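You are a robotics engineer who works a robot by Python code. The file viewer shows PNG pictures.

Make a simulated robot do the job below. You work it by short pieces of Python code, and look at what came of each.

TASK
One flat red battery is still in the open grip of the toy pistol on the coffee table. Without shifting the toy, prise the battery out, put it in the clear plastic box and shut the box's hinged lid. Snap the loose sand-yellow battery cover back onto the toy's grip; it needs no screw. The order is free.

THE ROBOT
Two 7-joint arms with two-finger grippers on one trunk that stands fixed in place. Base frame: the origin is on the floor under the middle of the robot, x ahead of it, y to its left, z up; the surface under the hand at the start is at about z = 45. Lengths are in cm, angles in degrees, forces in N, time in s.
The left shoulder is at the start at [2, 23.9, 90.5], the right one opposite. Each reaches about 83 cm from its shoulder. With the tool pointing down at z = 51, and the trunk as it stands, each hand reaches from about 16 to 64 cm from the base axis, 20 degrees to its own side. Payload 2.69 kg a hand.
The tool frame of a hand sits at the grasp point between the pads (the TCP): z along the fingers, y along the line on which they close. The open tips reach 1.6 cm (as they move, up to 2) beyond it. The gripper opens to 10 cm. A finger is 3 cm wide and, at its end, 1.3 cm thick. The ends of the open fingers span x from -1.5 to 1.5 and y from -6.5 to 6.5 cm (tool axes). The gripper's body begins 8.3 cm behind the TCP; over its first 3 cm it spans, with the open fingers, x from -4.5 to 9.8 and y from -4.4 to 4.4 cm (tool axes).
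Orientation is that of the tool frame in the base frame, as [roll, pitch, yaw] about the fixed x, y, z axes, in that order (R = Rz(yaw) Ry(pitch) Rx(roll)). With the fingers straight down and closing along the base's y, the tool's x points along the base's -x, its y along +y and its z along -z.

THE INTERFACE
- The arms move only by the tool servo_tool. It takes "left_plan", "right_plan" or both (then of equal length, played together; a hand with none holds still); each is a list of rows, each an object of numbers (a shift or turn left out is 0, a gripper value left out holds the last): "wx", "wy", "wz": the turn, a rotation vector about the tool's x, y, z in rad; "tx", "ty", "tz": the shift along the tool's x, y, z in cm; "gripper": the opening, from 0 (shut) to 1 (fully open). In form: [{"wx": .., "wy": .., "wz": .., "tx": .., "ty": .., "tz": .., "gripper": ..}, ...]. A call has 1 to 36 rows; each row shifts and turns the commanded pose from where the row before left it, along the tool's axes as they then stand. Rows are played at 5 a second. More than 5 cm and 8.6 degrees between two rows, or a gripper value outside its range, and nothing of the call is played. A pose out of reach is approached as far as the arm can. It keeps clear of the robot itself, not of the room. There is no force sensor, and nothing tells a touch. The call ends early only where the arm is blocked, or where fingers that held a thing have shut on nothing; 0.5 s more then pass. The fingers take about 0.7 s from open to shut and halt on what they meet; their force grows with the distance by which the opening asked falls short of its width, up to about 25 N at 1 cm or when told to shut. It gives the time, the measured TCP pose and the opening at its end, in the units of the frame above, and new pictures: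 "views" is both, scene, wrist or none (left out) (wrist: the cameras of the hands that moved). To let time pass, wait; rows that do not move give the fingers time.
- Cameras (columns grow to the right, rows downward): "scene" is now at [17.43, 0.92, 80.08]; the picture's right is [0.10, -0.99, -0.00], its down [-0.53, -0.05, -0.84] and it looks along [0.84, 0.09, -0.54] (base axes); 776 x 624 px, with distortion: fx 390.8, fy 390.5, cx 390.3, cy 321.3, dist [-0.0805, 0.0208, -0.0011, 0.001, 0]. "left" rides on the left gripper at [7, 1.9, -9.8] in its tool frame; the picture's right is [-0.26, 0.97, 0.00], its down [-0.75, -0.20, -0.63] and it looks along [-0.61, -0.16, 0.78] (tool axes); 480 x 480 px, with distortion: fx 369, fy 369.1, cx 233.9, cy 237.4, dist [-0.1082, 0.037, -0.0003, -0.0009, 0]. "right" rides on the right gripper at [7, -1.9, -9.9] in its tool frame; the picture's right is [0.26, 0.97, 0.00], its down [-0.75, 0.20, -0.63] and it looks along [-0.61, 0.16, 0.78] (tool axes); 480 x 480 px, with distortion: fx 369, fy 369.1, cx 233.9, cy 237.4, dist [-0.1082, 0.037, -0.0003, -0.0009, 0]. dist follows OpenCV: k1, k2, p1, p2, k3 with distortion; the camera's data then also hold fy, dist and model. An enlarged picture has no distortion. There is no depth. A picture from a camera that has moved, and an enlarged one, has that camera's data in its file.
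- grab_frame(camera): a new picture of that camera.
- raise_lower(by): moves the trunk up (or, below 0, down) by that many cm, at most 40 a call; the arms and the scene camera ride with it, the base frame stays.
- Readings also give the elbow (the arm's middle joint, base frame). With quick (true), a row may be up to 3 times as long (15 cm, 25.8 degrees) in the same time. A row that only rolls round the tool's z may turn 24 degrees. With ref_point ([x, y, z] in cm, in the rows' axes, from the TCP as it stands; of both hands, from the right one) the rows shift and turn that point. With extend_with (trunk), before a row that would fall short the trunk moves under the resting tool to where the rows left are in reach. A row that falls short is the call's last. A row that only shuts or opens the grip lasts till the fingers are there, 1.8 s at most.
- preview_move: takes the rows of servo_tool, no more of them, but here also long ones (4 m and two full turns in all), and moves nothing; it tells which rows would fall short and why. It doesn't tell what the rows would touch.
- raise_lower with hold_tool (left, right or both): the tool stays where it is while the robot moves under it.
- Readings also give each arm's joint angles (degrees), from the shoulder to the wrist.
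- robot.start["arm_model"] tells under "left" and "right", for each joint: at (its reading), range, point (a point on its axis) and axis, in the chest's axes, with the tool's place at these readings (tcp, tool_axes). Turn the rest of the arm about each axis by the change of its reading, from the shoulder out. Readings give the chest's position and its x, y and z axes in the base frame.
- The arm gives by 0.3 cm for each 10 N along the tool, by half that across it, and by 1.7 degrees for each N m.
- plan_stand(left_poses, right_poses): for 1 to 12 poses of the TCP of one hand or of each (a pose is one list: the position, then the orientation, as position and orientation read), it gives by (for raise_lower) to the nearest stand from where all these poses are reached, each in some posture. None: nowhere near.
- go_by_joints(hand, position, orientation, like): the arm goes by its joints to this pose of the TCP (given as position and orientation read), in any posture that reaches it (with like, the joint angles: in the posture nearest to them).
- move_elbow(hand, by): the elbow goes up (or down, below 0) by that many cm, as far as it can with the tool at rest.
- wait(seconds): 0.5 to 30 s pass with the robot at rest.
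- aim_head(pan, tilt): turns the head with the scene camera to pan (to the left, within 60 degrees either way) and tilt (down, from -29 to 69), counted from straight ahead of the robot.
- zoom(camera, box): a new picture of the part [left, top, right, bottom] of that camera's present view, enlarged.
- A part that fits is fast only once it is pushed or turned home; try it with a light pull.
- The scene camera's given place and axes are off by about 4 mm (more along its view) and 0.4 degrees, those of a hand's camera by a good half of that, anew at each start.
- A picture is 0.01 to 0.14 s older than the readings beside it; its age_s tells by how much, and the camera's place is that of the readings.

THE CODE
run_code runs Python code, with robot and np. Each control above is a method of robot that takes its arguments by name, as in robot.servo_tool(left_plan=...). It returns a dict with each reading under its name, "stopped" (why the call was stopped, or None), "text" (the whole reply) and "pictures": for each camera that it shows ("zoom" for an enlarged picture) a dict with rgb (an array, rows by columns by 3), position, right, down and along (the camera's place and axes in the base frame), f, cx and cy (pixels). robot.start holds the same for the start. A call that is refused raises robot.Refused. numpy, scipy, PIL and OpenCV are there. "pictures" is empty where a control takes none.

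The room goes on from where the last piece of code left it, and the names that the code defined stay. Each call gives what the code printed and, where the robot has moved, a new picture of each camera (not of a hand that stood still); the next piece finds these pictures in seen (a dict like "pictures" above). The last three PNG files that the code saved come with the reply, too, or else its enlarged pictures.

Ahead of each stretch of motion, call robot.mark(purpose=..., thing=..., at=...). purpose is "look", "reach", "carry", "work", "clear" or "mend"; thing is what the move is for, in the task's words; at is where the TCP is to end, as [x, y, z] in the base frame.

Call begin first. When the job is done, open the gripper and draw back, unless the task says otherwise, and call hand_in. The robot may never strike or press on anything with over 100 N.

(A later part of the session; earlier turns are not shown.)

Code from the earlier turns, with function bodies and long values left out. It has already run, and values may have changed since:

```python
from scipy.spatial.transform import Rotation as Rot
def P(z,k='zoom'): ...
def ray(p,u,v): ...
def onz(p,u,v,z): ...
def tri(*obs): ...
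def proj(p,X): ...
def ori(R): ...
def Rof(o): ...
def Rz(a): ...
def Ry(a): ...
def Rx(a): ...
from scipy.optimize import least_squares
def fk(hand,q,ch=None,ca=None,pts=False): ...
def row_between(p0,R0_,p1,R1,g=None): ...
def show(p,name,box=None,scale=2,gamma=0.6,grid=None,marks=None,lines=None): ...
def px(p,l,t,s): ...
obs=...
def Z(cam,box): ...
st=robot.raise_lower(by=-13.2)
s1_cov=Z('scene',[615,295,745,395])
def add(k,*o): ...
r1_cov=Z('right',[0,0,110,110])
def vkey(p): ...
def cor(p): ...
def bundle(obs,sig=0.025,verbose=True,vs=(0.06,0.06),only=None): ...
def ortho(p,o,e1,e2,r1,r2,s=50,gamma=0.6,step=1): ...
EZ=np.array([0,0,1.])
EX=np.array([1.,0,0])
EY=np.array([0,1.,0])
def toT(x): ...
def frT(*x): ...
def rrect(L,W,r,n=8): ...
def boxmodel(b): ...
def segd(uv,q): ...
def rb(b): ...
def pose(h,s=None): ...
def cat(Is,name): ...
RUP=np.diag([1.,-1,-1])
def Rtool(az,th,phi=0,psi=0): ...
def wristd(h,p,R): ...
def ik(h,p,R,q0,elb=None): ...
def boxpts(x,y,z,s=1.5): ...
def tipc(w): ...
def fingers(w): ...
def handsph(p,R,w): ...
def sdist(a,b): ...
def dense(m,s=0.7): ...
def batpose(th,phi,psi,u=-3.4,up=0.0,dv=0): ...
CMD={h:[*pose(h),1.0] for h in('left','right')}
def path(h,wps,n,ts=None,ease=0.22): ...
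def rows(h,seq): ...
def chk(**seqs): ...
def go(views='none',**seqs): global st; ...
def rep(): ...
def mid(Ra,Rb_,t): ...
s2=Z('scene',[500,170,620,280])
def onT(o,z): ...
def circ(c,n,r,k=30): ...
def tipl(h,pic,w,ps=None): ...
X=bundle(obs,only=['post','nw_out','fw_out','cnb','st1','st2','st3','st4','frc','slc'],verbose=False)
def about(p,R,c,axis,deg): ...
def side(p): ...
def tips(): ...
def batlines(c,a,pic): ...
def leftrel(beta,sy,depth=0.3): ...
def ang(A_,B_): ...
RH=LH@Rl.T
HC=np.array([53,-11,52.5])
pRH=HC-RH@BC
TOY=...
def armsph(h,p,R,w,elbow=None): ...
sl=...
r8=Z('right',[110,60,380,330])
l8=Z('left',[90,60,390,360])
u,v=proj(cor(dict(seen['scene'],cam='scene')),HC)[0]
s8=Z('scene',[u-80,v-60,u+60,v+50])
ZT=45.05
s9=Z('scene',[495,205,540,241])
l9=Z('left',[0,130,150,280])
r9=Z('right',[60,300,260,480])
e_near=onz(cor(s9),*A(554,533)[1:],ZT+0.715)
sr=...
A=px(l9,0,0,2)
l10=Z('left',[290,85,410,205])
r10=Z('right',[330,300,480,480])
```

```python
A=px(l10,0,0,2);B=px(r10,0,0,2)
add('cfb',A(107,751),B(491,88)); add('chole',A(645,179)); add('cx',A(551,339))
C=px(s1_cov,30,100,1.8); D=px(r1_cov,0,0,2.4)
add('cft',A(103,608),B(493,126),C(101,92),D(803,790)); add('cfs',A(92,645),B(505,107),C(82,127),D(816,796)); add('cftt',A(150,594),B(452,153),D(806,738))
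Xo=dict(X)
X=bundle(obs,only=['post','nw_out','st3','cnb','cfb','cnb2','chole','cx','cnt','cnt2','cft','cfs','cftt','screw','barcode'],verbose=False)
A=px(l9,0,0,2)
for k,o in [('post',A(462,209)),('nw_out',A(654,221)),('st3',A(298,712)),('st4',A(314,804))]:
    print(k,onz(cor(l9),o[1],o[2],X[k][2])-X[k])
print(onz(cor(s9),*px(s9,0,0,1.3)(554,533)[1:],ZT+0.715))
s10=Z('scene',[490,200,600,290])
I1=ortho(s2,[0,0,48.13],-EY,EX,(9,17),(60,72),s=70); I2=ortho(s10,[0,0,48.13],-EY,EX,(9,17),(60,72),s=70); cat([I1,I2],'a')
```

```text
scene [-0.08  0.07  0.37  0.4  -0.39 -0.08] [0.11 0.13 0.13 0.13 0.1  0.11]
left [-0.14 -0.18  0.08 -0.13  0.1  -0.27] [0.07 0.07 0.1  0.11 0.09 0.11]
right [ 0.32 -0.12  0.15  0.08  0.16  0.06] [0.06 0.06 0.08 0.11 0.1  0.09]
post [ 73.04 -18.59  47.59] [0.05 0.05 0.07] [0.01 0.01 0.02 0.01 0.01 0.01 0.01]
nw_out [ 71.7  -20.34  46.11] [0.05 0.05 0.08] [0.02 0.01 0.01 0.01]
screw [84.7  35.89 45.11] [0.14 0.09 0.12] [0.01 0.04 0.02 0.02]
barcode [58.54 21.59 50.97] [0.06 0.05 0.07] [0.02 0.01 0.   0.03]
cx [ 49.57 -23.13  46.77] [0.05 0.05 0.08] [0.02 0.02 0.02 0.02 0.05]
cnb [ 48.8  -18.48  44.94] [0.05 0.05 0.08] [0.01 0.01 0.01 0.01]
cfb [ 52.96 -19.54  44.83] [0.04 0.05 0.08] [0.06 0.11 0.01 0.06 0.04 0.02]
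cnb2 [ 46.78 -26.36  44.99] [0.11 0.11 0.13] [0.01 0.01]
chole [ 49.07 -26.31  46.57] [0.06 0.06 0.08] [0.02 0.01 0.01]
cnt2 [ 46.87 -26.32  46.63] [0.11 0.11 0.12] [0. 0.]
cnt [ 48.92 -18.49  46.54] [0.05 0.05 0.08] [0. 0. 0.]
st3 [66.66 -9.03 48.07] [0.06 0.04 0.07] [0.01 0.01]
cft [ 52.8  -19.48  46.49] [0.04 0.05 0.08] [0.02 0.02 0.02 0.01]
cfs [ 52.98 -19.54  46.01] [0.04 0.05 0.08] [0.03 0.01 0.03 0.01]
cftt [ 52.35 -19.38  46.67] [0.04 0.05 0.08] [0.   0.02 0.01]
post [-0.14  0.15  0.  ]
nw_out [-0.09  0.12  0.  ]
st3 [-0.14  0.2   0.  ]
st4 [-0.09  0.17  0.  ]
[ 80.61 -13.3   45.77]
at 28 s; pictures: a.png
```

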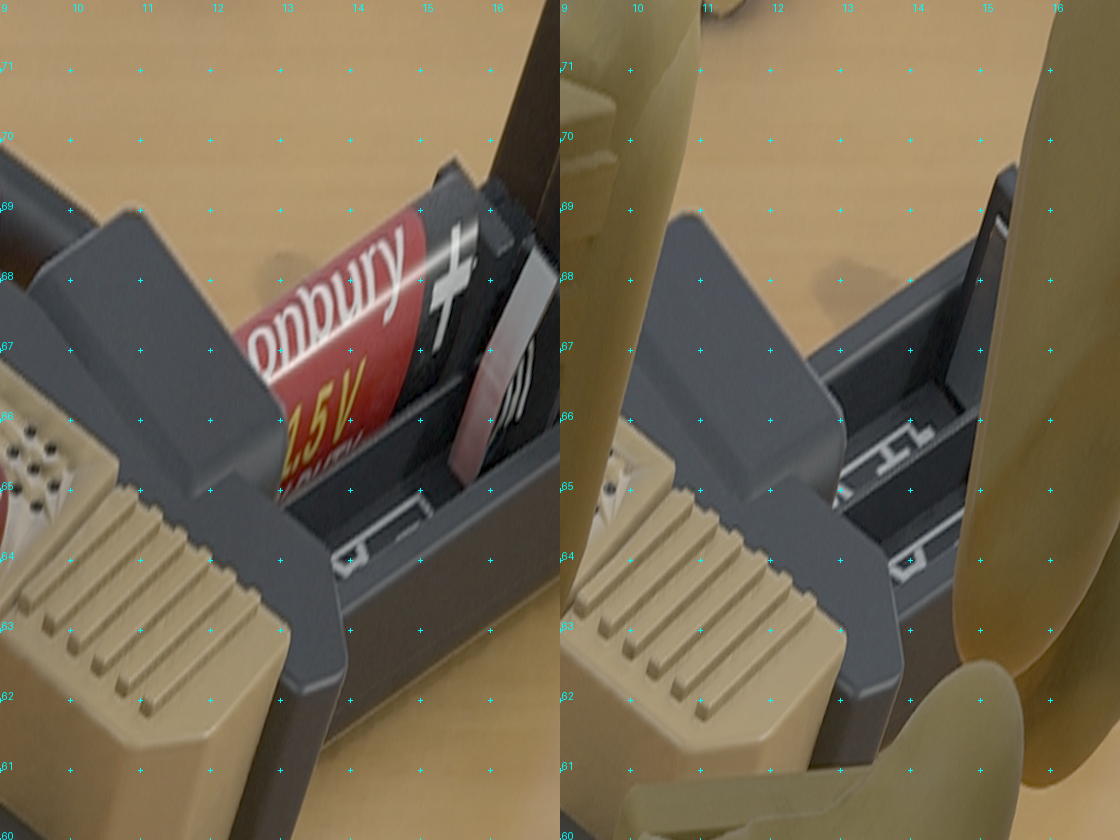

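```python
for k,o in [('post',A(462,209)),('nw_out',A(654,221)),('st3',A(298,712)),('st4',A(314,804))]: add(k,o)
X=bundle(obs,only=['post','nw_out','fw_out','st3','cnb','cfb','cnb2','chole','screw'],verbose=False)
T0=np.array([X['post'][0],X['post'][1],(X['nw_out'][2]+X['fw_out'][2])/2+0.015]); print(T0)
ZT=44.95
CAZ=75.6; RC=Rz(CAZ); CA_=(X['cnb']+X['cfb'])/2; CB=CA_-8.15*RC[:,0]; CB[2]=ZT
Rk=Rtool(CAZ,67); pk=CB+RC@[0.55,0,0.92]-Rk@[-0.7,0,1.2]
CO=Rk.T@(CB-pk); CR=Rk.T@RC   # cover frame in the tool
print(pk,CO)
b_near=onz(cor(s9),*px(s9,0,0,1.3)(554,533)[1:],ZT+0.715); b_far=onz(cor(s9),*px(s9,0,0,1.3)(439,355)[1:],ZT+0.715); print(b_near,b_far)
baz=np.degrees(np.arctan2(*(b_far-b_near)[[1,0]])); bdir=Rz(baz)[:,0]; b_far=b_near+5.03*bdir; print(baz)
def rake(pitch,yaw,over=0.6,up=0.0):
    R=Rz(baz)@Ry(pitch)@Rz(yaw)@Ry(-90)@RUP@Rz(90)
    side=-np.sign((R@CR[:,1])[2]); c=CO+CR@[8.15-over,side*2.14,0.62]
    return b_far+EZ*(0.715+up)-R@c,R
for pitch in(22,26,30,34):
    print(pitch,[(yaw,round(wristd('right',*rake(pitch,yaw)),2)) for yaw in(4,8,12,16)])
p,R=rake(28,10); print(p,R)
sr=path('right',[(np.array([50,-22,52.5]),mid(RH,Rk,0.65),0.45),(pk+EZ*1.6-1.5*RC[:,0],Rk,0.58)],12)
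chk(right=sr)
```

```text
scene [-0.12 -0.    0.4   0.3  -0.34 -0.1 ] [0.11 0.11 0.12 0.1  0.09 0.11]
left [-0.12 -0.2   0.14 -0.12  0.03 -0.25] [0.06 0.06 0.08 0.09 0.08 0.11]
right [ 0.33 -0.09  0.18  0.13  0.14  0.07] [0.05 0.06 0.08 0.11 0.1  0.09]
post [ 73.03 -18.59  47.57] [0.05 0.05 0.07] [0.01 0.01 0.01 0.01 0.   0.01 0.01 0.01]
nw_out [ 71.68 -20.34  46.11] [0.05 0.05 0.07] [0.02 0.02 0.01 0.01 0.01]
fw_out [ 75.14 -17.87  46.05] [0.06 0.05 0.07] [0.05 0.03 0.02 0.02 0.02 0.02]
screw [84.72 35.85 45.04] [0.14 0.08 0.12] [0.02 0.03 0.03 0.02]
cnb [ 48.8  -18.47  44.98] [0.04 0.04 0.08] [0.01 0.01 0.01 0.01]
cfb [ 52.95 -19.52  44.88] [0.04 0.04 0.07] [0.06 0.11 0.01 0.06 0.06 0.02]
cnb2 [ 46.76 -26.33  45.05] [0.11 0.11 0.13] [0.01 0.01]
chole [ 49.08 -26.3   46.6 ] [0.05 0.06 0.08] [0.02 0.01 0.01]
st3 [66.7  -9.02 48.  ] [0.05 0.04 0.06] [0.02 0.01 0.03]
[ 73.03 -18.59  46.09]
[ 48.77 -27.16  46.98] [-1.76  0.    1.05]
[ 80.78 -13.35  45.67] [ 85.71 -13.17  45.67]
2.1170933005553043
22 [(4, np.float64(62.2)), (8, np.float64(62.08)), (12, np.float64(62.16)), (16, np.float64(62.43))]
26 [(4, np.float64(62.6)), (8, np.float64(62.48)), (12, np.float64(62.56)), (16, np.float64(62.83))]
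30 [(4, np.float64(63.19)), (8, np.float64(63.07)), (12, np.float64(63.15)), (16, np.float64(63.41))]
34 [(4, np.float64(63.97)), (8, np.float64(63.85)), (12, np.float64(63.92)), (16, np.float64(64.17))]
[ 79.79 -13.    52.  ] [[ 0.19 -0.47  0.86]
 [-0.98 -0.02  0.21]
 [-0.08 -0.88 -0.46]]
right 12 max step 2.41 6.02 wrist 52.18
right hand would fall short: row 4, 5, 6, 7, 8, 9, 10, 11, 12 (row 4: joint 7 at its end (1 is at the shoulder); short by 1.4 cm and 5.0 degrees; another posture of the arm reaches the last pose; with extend_with the robot looks for a place from which the rows are in reach)
arm-arm [ 2.1  2.2  2.5  3.2  4.3  5.5  7.   8.9 11.1 13.4 14.9 15.4]
right box [25.6 26.2 27.4 28.8 30.4 32.2 34.  36.1 38.5 40.9 42.4 42.9] low 46.68
at 28 s; pictures: scene
```

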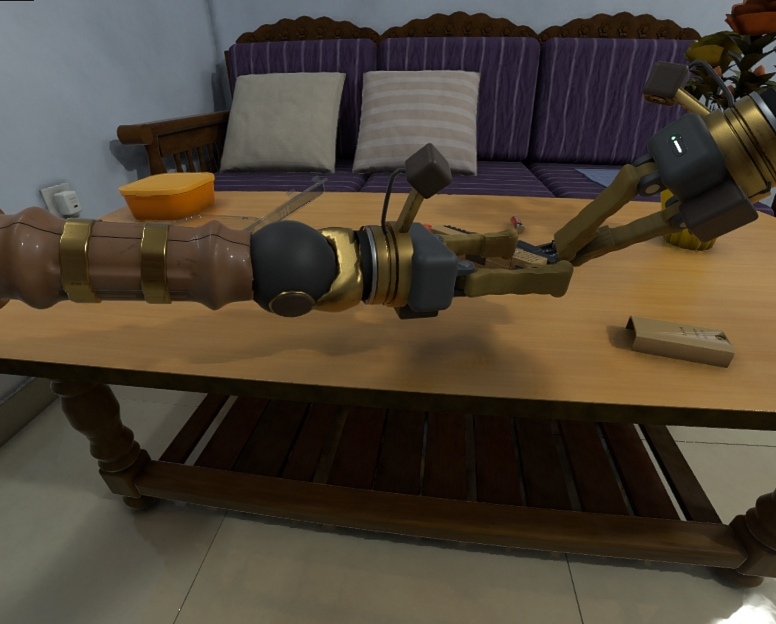

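```python
def qnow(h): return np.array(st[h+'_joint angles'])
def jpath(h,p,R,like,n=8):
    q0=qnow(h); pf,Rf=fk(h,q0); dp=CMD[h][0]-pf; dR=CMD[h][1]@Rf.T
    q1,e=ik(h,p-dp,dR.T@R,np.array(like,float)); print('q1',q1,round(e,3))
    out=[]
    for t in np.linspace(0,1,n+1)[1:]:
        a,b=fk(h,q0+(q1-q0)*t); out.append((a+dp,dR@b))
    return out,q1
ppre=pk+EZ*1.6-1.5*RC[:,0]
jp,q1=jpath('right',ppre,Rk,[80,50,55,75,-80,50,-130])
for a,b in jp: print(a,b[:,2],b[:,0])
sr=path('right',[(a,b,0.58*min(1,(i+1)/6)) for i,(a,b) in enumerate(jp)],14)
chk(right=sr)
```

```text
q1 [ 107.95   46.11   13.36   82.7  -138.02   59.16 -145.02] 0.001
[ 55.27 -14.92  53.24] [ 0.48  0.61 -0.63] [0.75 0.09 0.66]
[ 57.26 -17.38  52.78] [ 0.56  0.61 -0.56] [0.64 0.11 0.76]
[ 58.23 -19.56  52.47] [ 0.6   0.63 -0.49] [0.52 0.15 0.84]
[ 58.16 -21.44  52.1 ] [ 0.6   0.67 -0.43] [0.41 0.2  0.89]
[ 57.08 -23.11  51.54] [ 0.56  0.73 -0.39] [0.3  0.25 0.92]
[ 55.03 -24.73  50.72] [ 0.49  0.79 -0.37] [0.21 0.3  0.93]
[ 52.1  -26.5   49.69] [ 0.37  0.85 -0.37] [0.14 0.34 0.93]
[ 48.4  -28.61  48.58] [ 0.23  0.89 -0.39] [0.1  0.38 0.92]
right 14 max step 2.68 6.33 wrist 52.18
right hand would fall short: row 6, 7, 8, 9, 10, 11, 12, 13 (row 6: joint 7 at its end (1 is at the shoulder); short by 1.6 cm and 6.0 degrees; another posture of the arm reaches the last pose; with extend_with the robot looks for a place from which the rows are in reach)
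arm-arm [ 2.5  3.7  4.7  6.2  7.8  9.  10.1 10.9 10.9 11.3 12.5 13.9 15.  15.4]
right box [25.5 26.  27.  28.3 29.6 30.9 32.2 33.5 35.  36.9 39.1 41.2 42.5 42.9] low 46.68
at 28 s; pictures: scene
```

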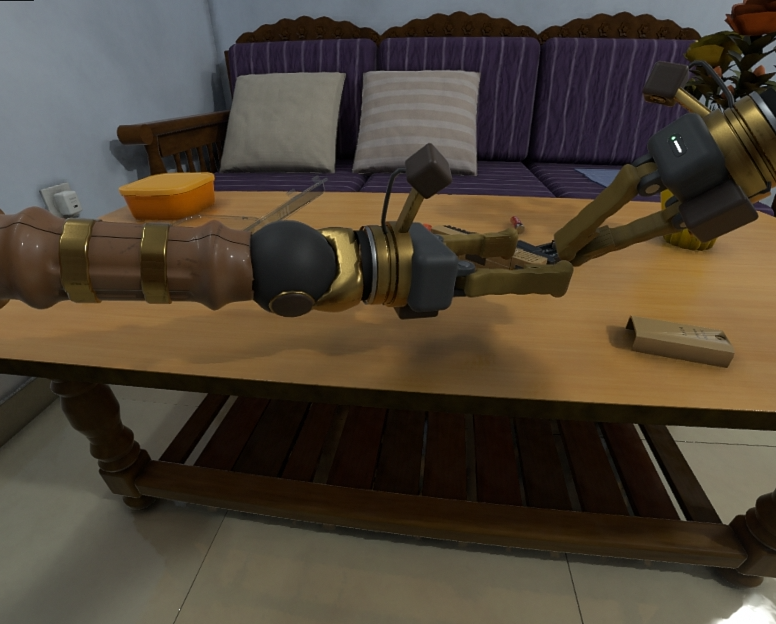

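```python
p0,R0c=CMD['right'][:2]; W0=p0-20.5*R0c[:,2]; fa=W0-np.array(st['right_elbow']); fa/=np.linalg.norm(fa); print(fa,R0c[:,2])
def align(R,z):
    ax=np.cross(R[:,2],z); return Rot.from_rotvec(ax/np.linalg.norm(ax)*np.arccos(np.clip(R[:,2]@z,-1,1))).as_matrix()@R
good=[]
for az in (42,46,50,54,58,62):
  for el in (22,26,30):
    z=Rz(az)@Ry(el)@EX; Rv=align(R0c,z); pv=np.array([51.5,-17,53.5])
    sr=path('right',[(pv,Rv,0.25),(ppre,Rk,0.58)],16)
    t=robot.preview_move(right_plan=rows('right',sr))['text']; print(az,el,t[:90])
```

```text
[ 0.61  0.64 -0.48] [ 0.36  0.63 -0.69]
42 22 every row is in reach
42 26 every row is in reach
42 30 every row is in reach
46 22 every row is in reach
46 26 every row is in reach
46 30 every row is in reach
50 22 every row is in reach
50 26 every row is in reach
50 30 every row is in reach
54 22 right hand would fall short: row 6, 7, 8, 9, 10, 11, 12, 13, 14, 15, 16 (row 6: joint 7 at
54 26 right hand would fall short: row 7, 8, 9, 10, 11, 12, 13, 14, 15 (row 7: joint 7 at its en
54 30 right hand would fall short: row 7, 8, 9, 10, 11, 12, 13, 14, 15 (row 7: joint 7 at its en
58 22 right hand would fall short: row 5, 6, 7, 8, 9, 10, 11, 12, 13, 14, 15 (row 5: joint 7 at 
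58 26 right hand would fall short: row 5, 6, 7, 8, 9, 10, 11, 12, 13, 14, 15 (row 5: joint 7 at 
58 30 right hand would fall short: row 6, 7, 8, 9, 10, 11, 12, 13, 14, 15 (row 6: joint 3, 7 at 
62 22 right hand would fall short: row 5, 6, 7, 8, 9, 10, 11, 12, 13, 14, 15 (row 5: joint 3, 7 
62 26 right hand would fall short: row 5, 6, 7, 8, 9, 10, 11, 12, 13, 14, 15 (row 5: joint 3, 7 
62 30 right hand would fall short: row 5, 6, 7, 8, 9, 10, 11, 12, 13, 14, 15 (row 5: joint 7 at
at 28 s; pictures: scene
```

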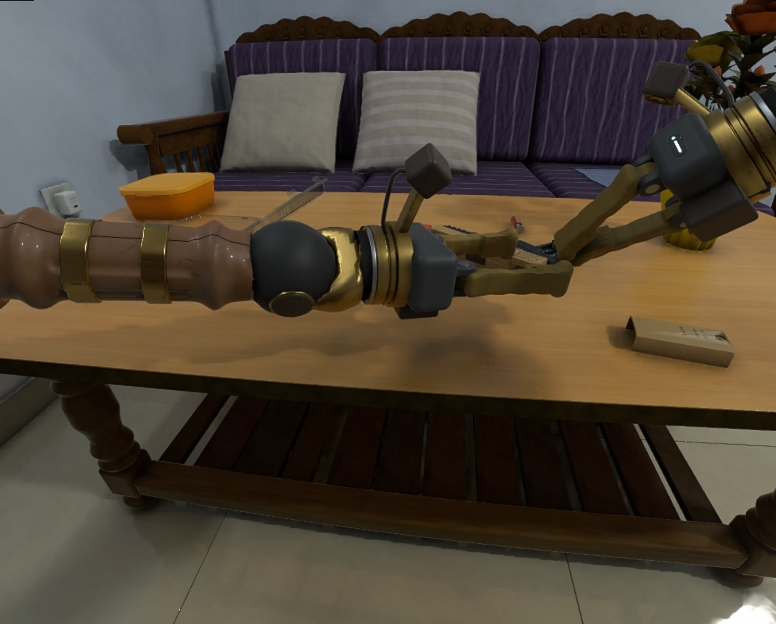

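```python
z=Rz(45)@Ry(27)@EX; Rv=align(R0c,z)
sr=path('right',[(pv,Rv,0.25),(ppre,Rk,0.58)],16)
chk(right=sr)
robot.mark(purpose='mend',thing='battery cover',at=list(pk))
go(right=sr)
r11=Z('right',[60,40,400,380]); s11=Z('scene',[610,270,776,404])
def covlines(o,R):
    prof=np.array([[-2.14,0],[-2.14,1.15],[-1.98,1.62],[-1.52,1.8],[1.52,1.8],[1.98,1.62],[2.14,1.15],[2.14,0]])
    L=[np.c_[np.full(8,c),prof] for c in(0,8.15)]+[np.array([[0,*prof[i]],[8.15,*prof[i]]]) for i in(0,2,5,7)]
    return [o+l@R.T for l in L]
show(cor(r11),'a',scale=2,lines=covlines(CB,RC)); show(cor(s11),'b',scale=1.3,lines=covlines(CB,RC)+tipl('right',s11,5.8))
```

```text
right 16 max step 1.49 9.18 wrist 52.18
every row is in reach
arm-arm [ 2.1  2.3  2.6  3.1  3.7  4.5  5.5  6.5  7.7  8.9 10.1 11.5 13.  14.3
 15.1 15.4]
right box [25.5 26.  26.8 27.9 29.1 30.3 31.6 32.8 34.2 35.6 37.1 38.7 40.5 41.8
 42.7 42.9] low 46.68
Traceback (most recent call last):
  File "code47", line 6, in <module>
    go(right=sr)
    ~~^^^^^^^^^^
  File "code19", line 39, in go
    st=robot.servo_tool(views=views,**{h+'_plan':rows(h,sq) for h,sq in seqs.items()})
Refused: row 13 steps farther than a row can; nothing moved
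at 28 s; pictures: scene
```

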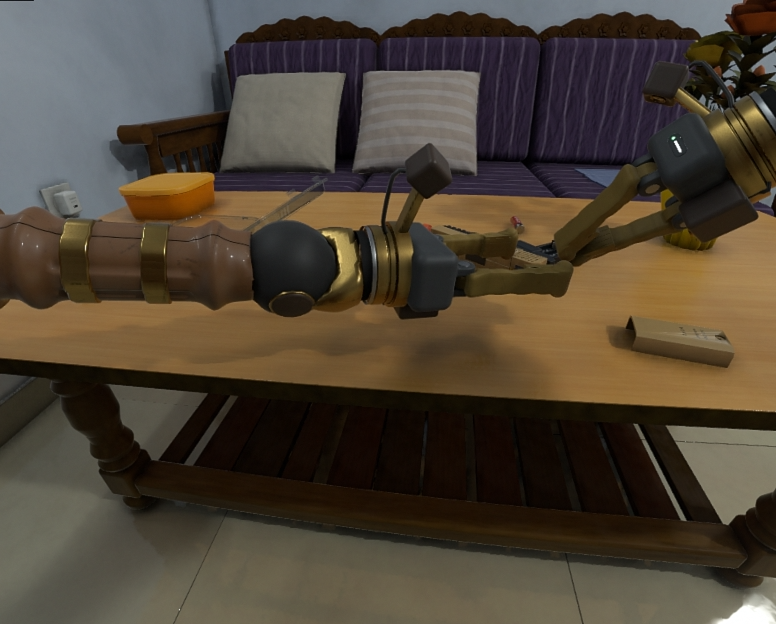

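```python
def okp(**seqs):
    t=robot.preview_move(**{h+'_plan':rows(h,sq) for h,sq in seqs.items()})['text']; assert t.startswith('every row'),t
sr=path('right',[(pv,Rv,0.25),(ppre,Rk,0.58)],19)
okp(right=sr)
go(right=sr)
r11=Z('right',[60,40,400,380]); s11=Z('scene',[610,270,776,404])
def covlines(o,R):
    prof=np.array([[-2.14,0],[-2.14,1.15],[-1.98,1.62],[-1.52,1.8],[1.52,1.8],[1.98,1.62],[2.14,1.15],[2.14,0]])
    L=[np.c_[np.full(8,c),prof] for c in(0,8.15)]+[np.array([[0,*prof[i]],[8.15,*prof[i]]]) for i in(0,2,5,7)]
    return [o+l@R.T for l in L]
show(cor(r11),'a',scale=2,lines=covlines(CB,RC)); show(cor(s11),'b',scale=1.3,lines=covlines(CB,RC)+tipl('right',s11,5.8))
```

```text
left t 32.0 [51.45 -7.32 52.47] err [-0.08  0.05 -0.07] [-0.08 -0.08 -0.3 ] w 6.89 q [59.7, 28.1, 92.5, 89.8, -147.5, 8.2, -151.1] elb [27.75, 36.44, 62.31]
right t 32.0 [ 48.17 -28.51  48.58] err [-0.23  0.1  -0.  ] [ 0.26 -0.19 -0.28] w 5.62 q [108.7, 38.5, 3.4, 82.3, -126.0, 65.6, -151.8] elb [27.03, -43.75, 82.7]
at 32 s; pictures: scene, right, a.png, b.png
```

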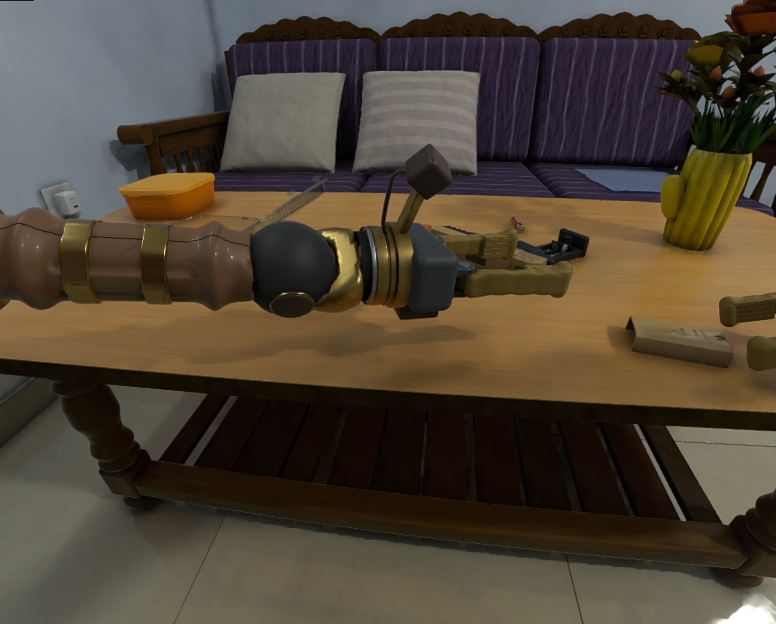

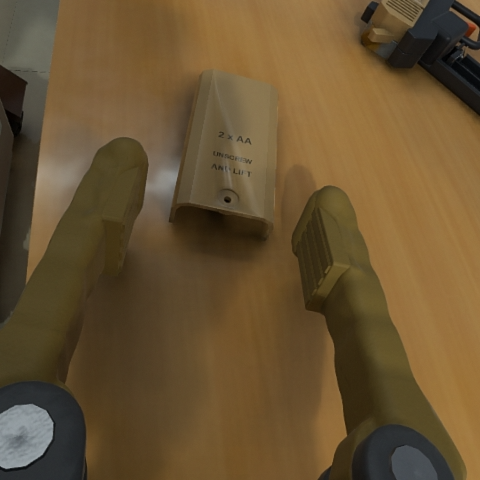

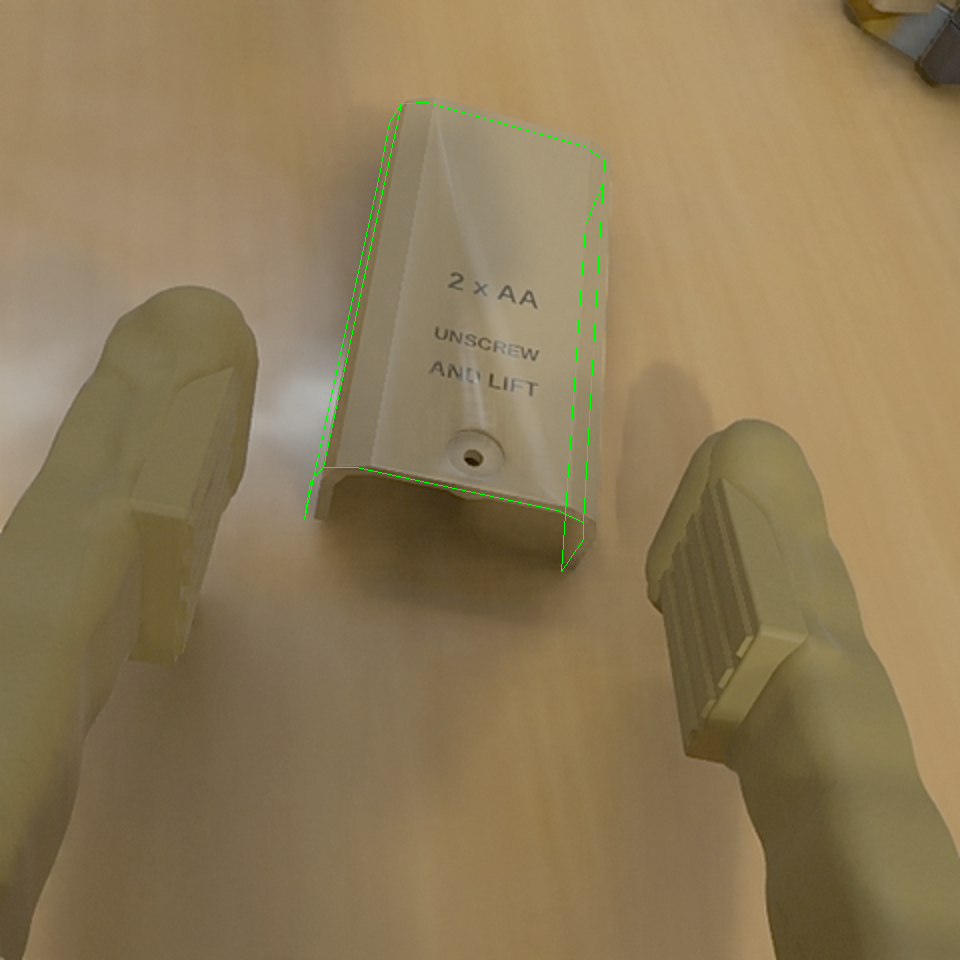

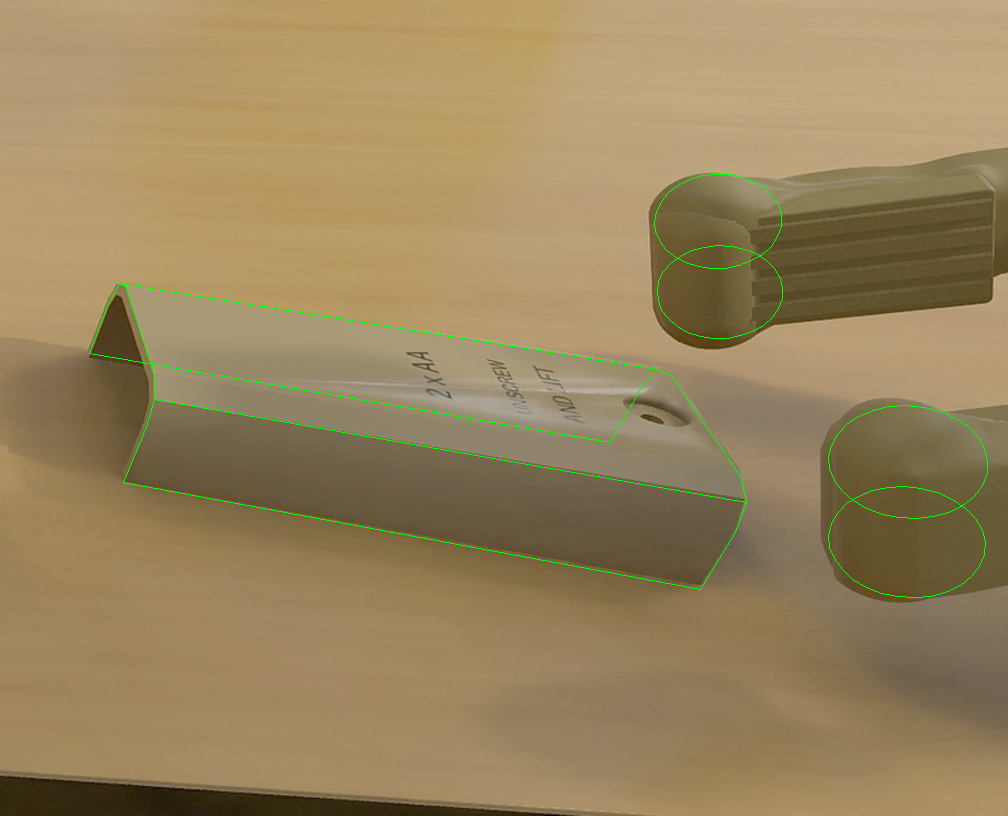

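```python
r11b=Z('right',[160,130,290,260]); r11c=Z('right',[175,50,295,170])
pk2=pk-0.36*RC[:,1]+EZ*0.06
sr=path('right',[(pk2,Rk)],5); okp(right=sr); go(right=sr)
go(right=[(pk2,Rk,0.0)])
r12=Z('right',[110,20,370,280]); s12=Z('scene',[610,270,776,404])
show(r11b,'a',scale=2,grid=50); show(cor(r12),'b',scale=2,lines=covlines(CB,RC)); show(cor(s12),'c',scale=1.3,lines=covlines(CB,RC))
```

```text
left t 34.1 [51.45 -7.32 52.47] err [-0.08  0.05 -0.07] [-0.07 -0.08 -0.3 ] w 6.89 q [59.7, 28.1, 92.5, 89.8, -147.5, 8.2, -151.1] elb [27.75, 36.44, 62.31]
right t 34.1 [ 48.94 -27.16  47.15] err [-0.18  0.09  0.11] [ 0.26 -0.19 -0.28] w 5.62 q [105.4, 36.8, 5.5, 80.3, -124.3, 64.8, -152.3] elb [27.81, -43.2, 81.34]
left t 35.3 [51.45 -7.32 52.47] err [-0.08  0.05 -0.07] [-0.08 -0.08 -0.3 ] w 6.89 q [59.7, 28.1, 92.5, 89.8, -147.5, 8.2, -151.1] elb [27.75, 36.44, 62.31]
right t 35.3 [ 48.92 -27.12  47.15] err [-0.2   0.13  0.11] [ 0.3  -0.04 -0.21] w 4.28 q [105.4, 36.7, 5.4, 80.3, -124.4, 64.8, -152.2] elb [27.72, -43.11, 81.18]
at 35 s; pictures: scene, right, a.png, b.png, c.png
```

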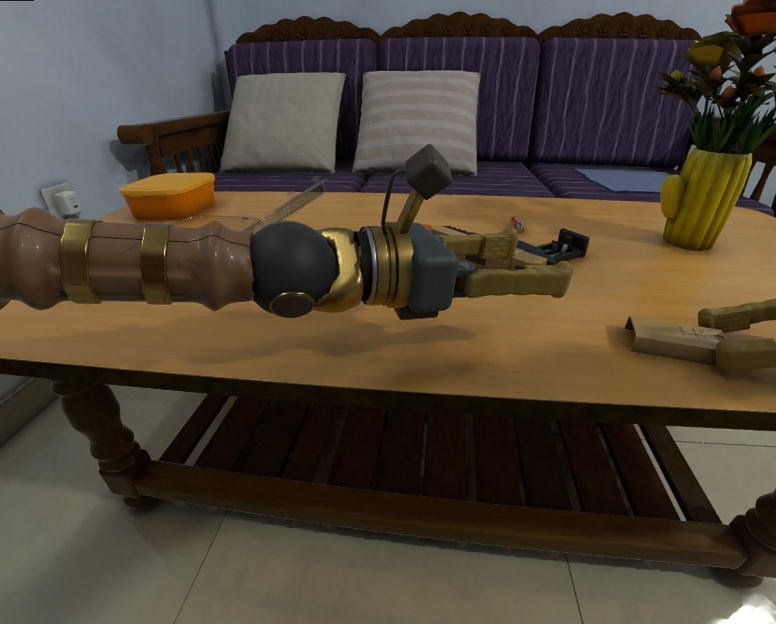

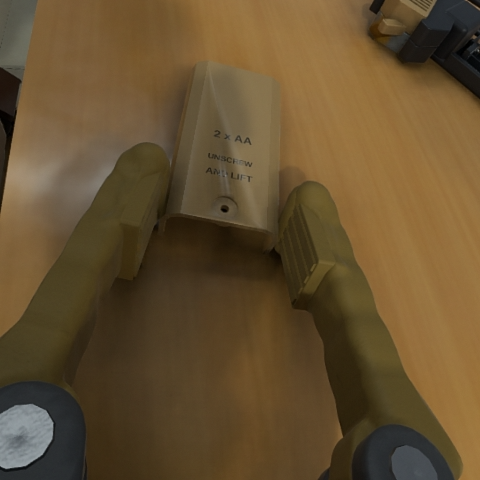

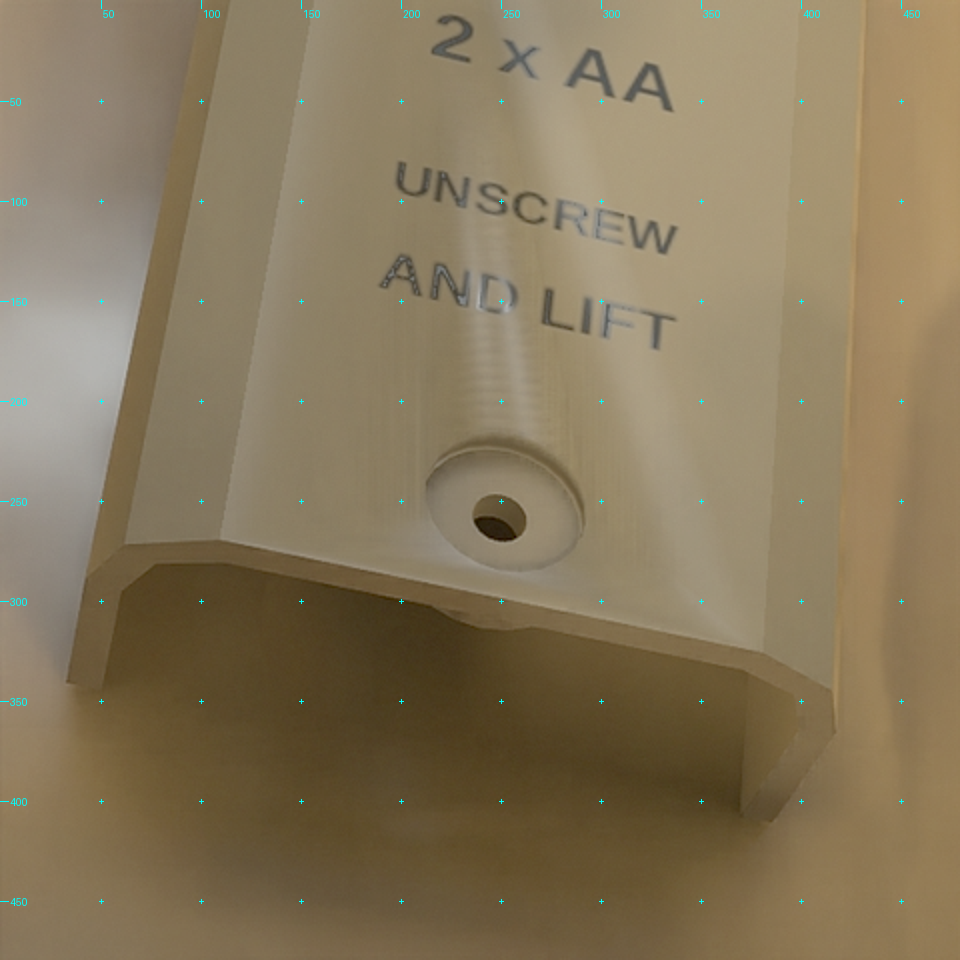

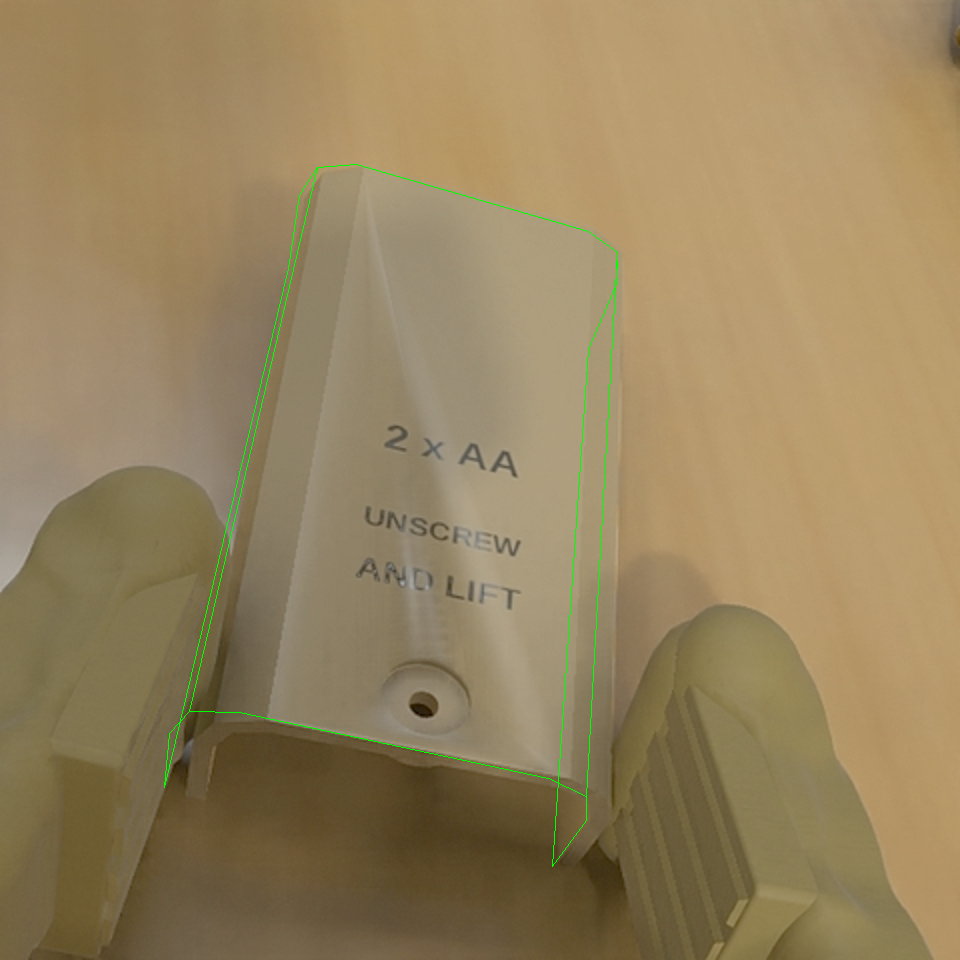

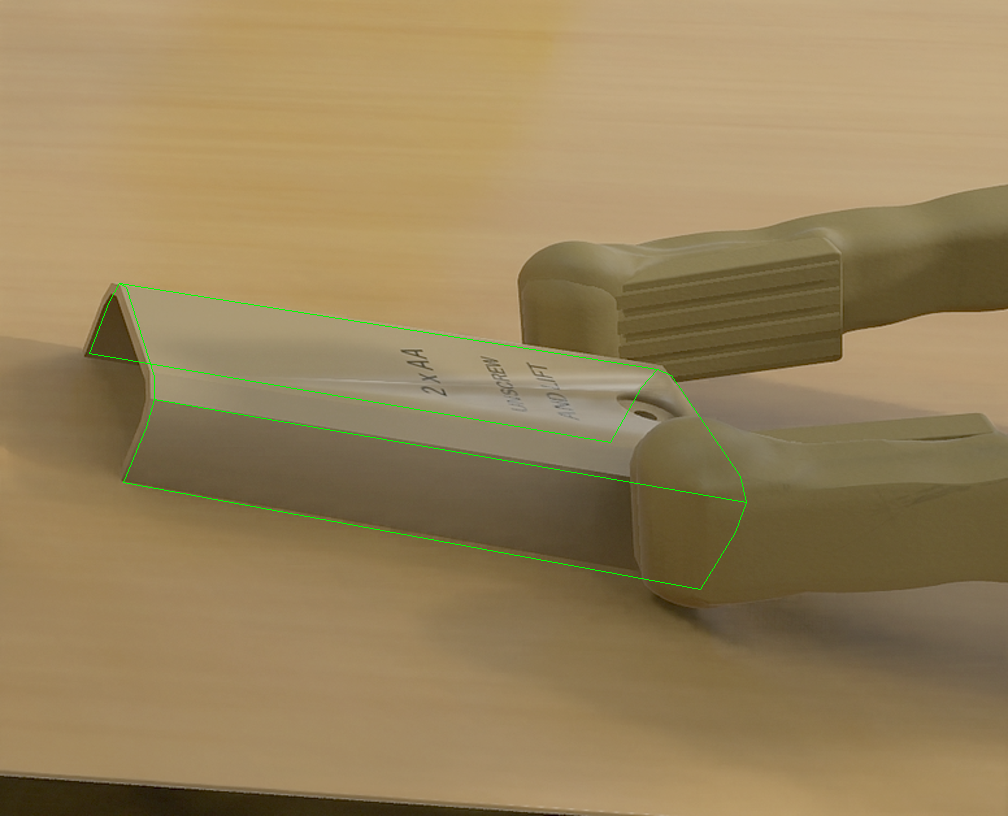

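```python
A=px(r11b,0,0,2)
add('cnb2',A(66,683)); add('cnt2',A(126,545)); add('chole',A(499,518)); add('cx',A(521,60))
X=bundle(obs,only=['post','nw_out','fw_out','cnb','cfb','cnb2','cnt2','chole','cx','screw'],verbose=False)
cd=X['cnb']-X['cnb2']; cd[2]=0; print(np.linalg.norm(cd),np.linalg.norm(X['cnt']-X['cnt2'])); CAZ=np.degrees(np.arctan2(cd[1],cd[0])); RC=Rz(CAZ); print(CAZ)
def onplane(o,c,n):
    a,d=ray(cor(o[0]),o[1],o[2]); return a+d*((c-a)@n)/(d@n)
for q in [(66,683),(87,580),(126,545),(220,540),(763,652),(833,690),(837,731),(772,822),(103,686),(740,811)]:
    print(RC.T@(onplane(A(*q),X['cnb2'],RC[:,0])-X['cnb2']))
for k in ['chole','cx','cnb','cfb','cft','cfs','cftt','cnt']: print(k,RC.T@(X[k]-X['cnb2']))
```

```text
scene [-0.09 -0.02  0.41  0.29 -0.38 -0.15] [0.1  0.11 0.12 0.1  0.09 0.1 ]
left [-0.13 -0.21  0.14 -0.11  0.04 -0.3 ] [0.06 0.05 0.08 0.09 0.08 0.1 ]
right [ 0.29 -0.1   0.19  0.11  0.19  0.02] [0.05 0.05 0.08 0.1  0.09 0.08]
post [ 73.05 -18.57  47.58] [0.05 0.04 0.06] [0.01 0.01 0.01 0.01 0.   0.01 0.01 0.02]
nw_out [ 71.7  -20.32  46.12] [0.05 0.04 0.06] [0.01 0.02 0.01 0.01 0.02]
fw_out [ 75.16 -17.85  46.06] [0.05 0.04 0.07] [0.05 0.03 0.02 0.02 0.02 0.01]
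screw [84.68 35.86 45.03] [0.14 0.08 0.12] [0.02 0.03 0.03 0.02]
cx [ 49.61 -23.12  46.83] [0.04 0.04 0.06] [0.01 0.02 0.02 0.02 0.05 0.03]
cnb [ 48.83 -18.48  44.99] [0.04 0.04 0.06] [0.01 0.01 0.01 0.01]
cfb [ 52.97 -19.52  44.9 ] [0.04 0.04 0.06] [0.06 0.11 0.02 0.07 0.06 0.02]
cnb2 [ 46.84 -26.38  45.03] [0.05 0.05 0.07] [0.01 0.01 0.01]
chole [ 49.09 -26.28  46.64] [0.04 0.05 0.07] [0.01 0.01 0.02 0.01]
cnt2 [ 47.01 -26.42  46.6 ] [0.04 0.05 0.07] [0.02 0.02 0.01]
8.146798748637075 8.161743372237837
75.84773086682938
[ 0.    0.01 -0.01]
[ 0.   -0.01  1.15]
[ 0.   -0.18  1.58]
[-0.   -0.65  1.81]
[ 0.   -3.66  1.85]
[-0.   -4.14  1.62]
[ 0.   -4.31  1.21]
[ 0.   -4.3   0.03]
[ 0.   -0.21  0.04]
[-0.   -4.08  0.08]
chole [ 0.65 -2.16  1.62]
cx [ 3.84 -1.89  1.81]
cnb [ 8.15 -0.   -0.03]
cfb [ 8.15 -4.27 -0.13]
cft [ 8.17 -4.1   1.54]
cfs [ 8.16 -4.28  1.05]
cftt [ 8.16 -3.63  1.73]
cnt [ 8.17 -0.12  1.57]
at 35 s; pictures: none, as the robot has not moved
```

```python
ZT=45.0
CP={'Lb':[0,2.145,0],'Ls':[0,2.145,1.15],'Lc':[0,1.98,1.58],'Lt':[0,1.5,1.81],'Rt':[0,-1.5,1.81],'Rc':[0,-1.98,1.58],'Rs':[0,-2.145,1.15],'Rb':[0,-2.145,0],'hole':[0.65,0,1.62],'x':[3.84,0.26,1.82]}
for k in list(CP)[:8]: CP['A'+k]=[8.15]+CP[k][1:]
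def covfit(ob,o0,R0_):
    def r(x):
        R=Rot.from_rotvec(x[3:]).as_matrix()@R0_
        return np.concatenate([(proj(cor(p),o0+x[:3]+R@CP[k])[0]-[u,v])/p['f']*np.linalg.norm(o0-p['position']) for k,(p,u,v) in ob])
    s=least_squares(r,np.zeros(6)); print('fit res',np.abs(s.fun).max().round(3)); return o0+s.x[:3],Rot.from_rotvec(s.x[3:]).as_matrix()@R0_
A=px(r12,0,0,2)
o,Rc_=covfit([('Lb',A(185,797)),('Lc',A(216,716)),('Lt',A(269,717)),('Rt',A(575,778)),('Rc',A(613,797)),('Rb',A(575,862)),('hole',A(423,704)),('x',A(432,446)),('ALt',A(364,166)),('ALc',A(321,173)),('ARt',A(593,234)),('ARc',A(622,255))],CB,RC)
print(o,Rot.from_matrix(Rc_).as_euler('xyz',degrees=True))
p,R=pose('right'); CO=R.T@(o-p); CR=R.T@Rc_; print(CO)
for pitch in(24,26,28):
    print(pitch,[(yaw,round(wristd('right',*rake(pitch,yaw,over=0.8)),2)) for yaw in(6,8,10)])
pr,Rr=rake(26,8.5,over=0.8,up=1.5); print(pr)
p0=CMD['right'][0]
sr=path('right',[(p0+np.array([0.3,0.2,2.5]),mid(Rk,Rr,0.02)),(np.array([65,-19,57.]),mid(Rk,Rr,0.55)),(pr,Rr)],28,ts=[0.09,0.55,1])
chk(right=sr); print(np.array([sdist(handsph(a,b,4.3),TOY) for a,b,c in sr]).round(1)); print(np.array([wristd('right',a,b) for a,b,c in sr]).round(1))
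print(np.array([a+b@(CO+CR@[8.15,0,0.9]) for a,b,c in sr])[::3])
```

```text
fit res 0.047
[ 49.04 -26.96  45.02] [ 0.51  0.56 76.93]
[-1.9   0.08  1.  ]
24 [(6, np.float64(62.41)), (8, np.float64(62.39)), (10, np.float64(62.42))]
26 [(6, np.float64(62.63)), (8, np.float64(62.61)), (10, np.float64(62.63))]
28 [(6, np.float64(62.89)), (8, np.float64(62.87)), (10, np.float64(62.9))]
[ 79.72 -13.08  53.1 ]
right 28 max step 2.34 8.65 wrist 62.22
every row is in reach
arm-arm [15.  14.9 14.7 14.5 14.3 14.  13.5 13.1 12.8 12.7 13.  12.5 12.3 12.5
 12.3 12.2 11.5 11.2 11.  10.7 10.1  9.6  9.6  9.7  9.4  9.2  9.1  9.1]
right box [41.7 41.6 41.5 41.3 41.  40.5 39.6 38.5 37.3 36.1 34.9 33.6 32.4 31.4
 30.6 30.  29.6 29.3 28.8 27.9 27.1 26.5 26.1 25.7 25.3 24.9 24.7 24.6] low 45.31
[15.9 15.9 15.9 15.8 15.8 15.5 14.8 13.9 12.9 11.6 10.4  9.3  8.5  7.6
  6.6  5.7  5.   4.5  4.3  3.9  3.8  3.9  3.9  3.9  3.9  3.9  3.9  3.9]
[52.8 52.6 52.4 52.1 51.8 51.5 51.3 51.2 51.1 51.  50.8 50.7 50.7 50.8
 51.1 51.5 52.1 52.8 53.8 54.9 56.1 57.5 58.8 60.  60.9 61.6 62.1 62.2]
[[ 51.07 -19.14  45.8 ]
 [ 51.34 -19.06  47.51]
 [ 53.55 -18.33  50.68]
 [ 60.   -16.64  54.33]
 [ 67.81 -15.32  56.54]
 [ 74.   -14.77  56.57]
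 [ 79.02 -14.41  55.34]
 [ 83.5  -14.    53.02]
 [ 86.44 -13.68  50.53]
 [ 87.36 -13.57  49.53]]
at 35 s; pictures: scene
```

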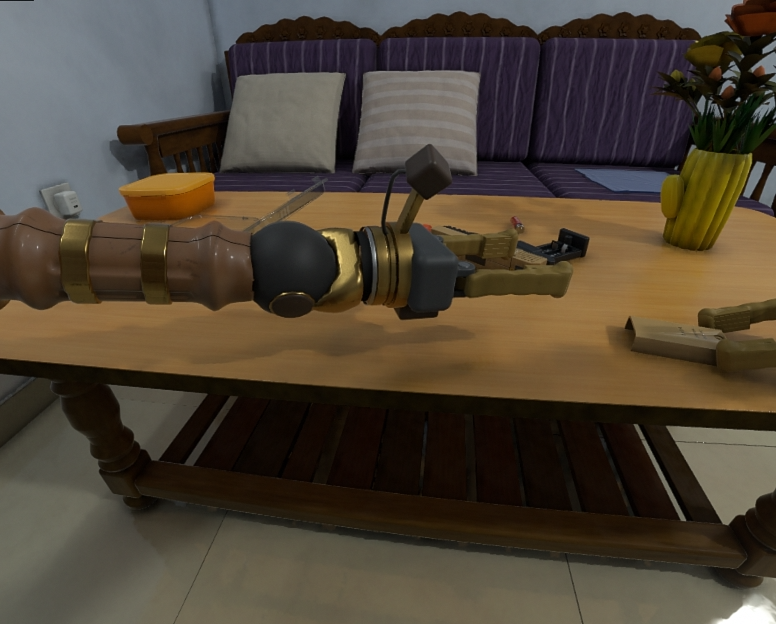

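```python
sr=path('right',[(p0+np.array([0.3,0.2,2.5]),mid(Rk,Rr,0.02)),(np.array([65,-19,56.]),mid(Rk,Rr,0.55)),(pr,Rr)],30,ts=[0.09,0.56,1])
okp(right=sr)
robot.mark(purpose='mend',thing='battery',at=list(pr))
go(right=sr)
def heldcov():
    p,R=pose('right'); return p+R@CO,R@CR
r13=Z('right',[130,10,400,280]); s13=Z('scene',[475,170,565,243])
bc=b_near+2.52*bdir
show(cor(r13),'a',scale=2,lines=covlines(*heldcov())+batlines(bc,-bdir,r13)); show(cor(s13),'b',scale=1.3,lines=covlines(*heldcov())+batlines(bc,-bdir,s13))
```

```text
left t 41.9 [51.45 -7.32 52.47] err [-0.08  0.05 -0.07] [-0.08 -0.08 -0.4 ] w 6.89 q [59.6, 28.1, 92.5, 89.8, -147.5, 8.2, -151.1] elb [27.75, 36.44, 62.31]
right t 41.9 [ 79.68 -13.08  53.23] err [-0.04  0.    0.13] [-0.06  0.24 -0.25] w 4.28 q [93.8, -1.1, 18.8, 38.0, 0.3, 7.6, -107.0] elb [34.29, -22.35, 76.57]
at 42 s; pictures: scene, right, a.png, b.png
```

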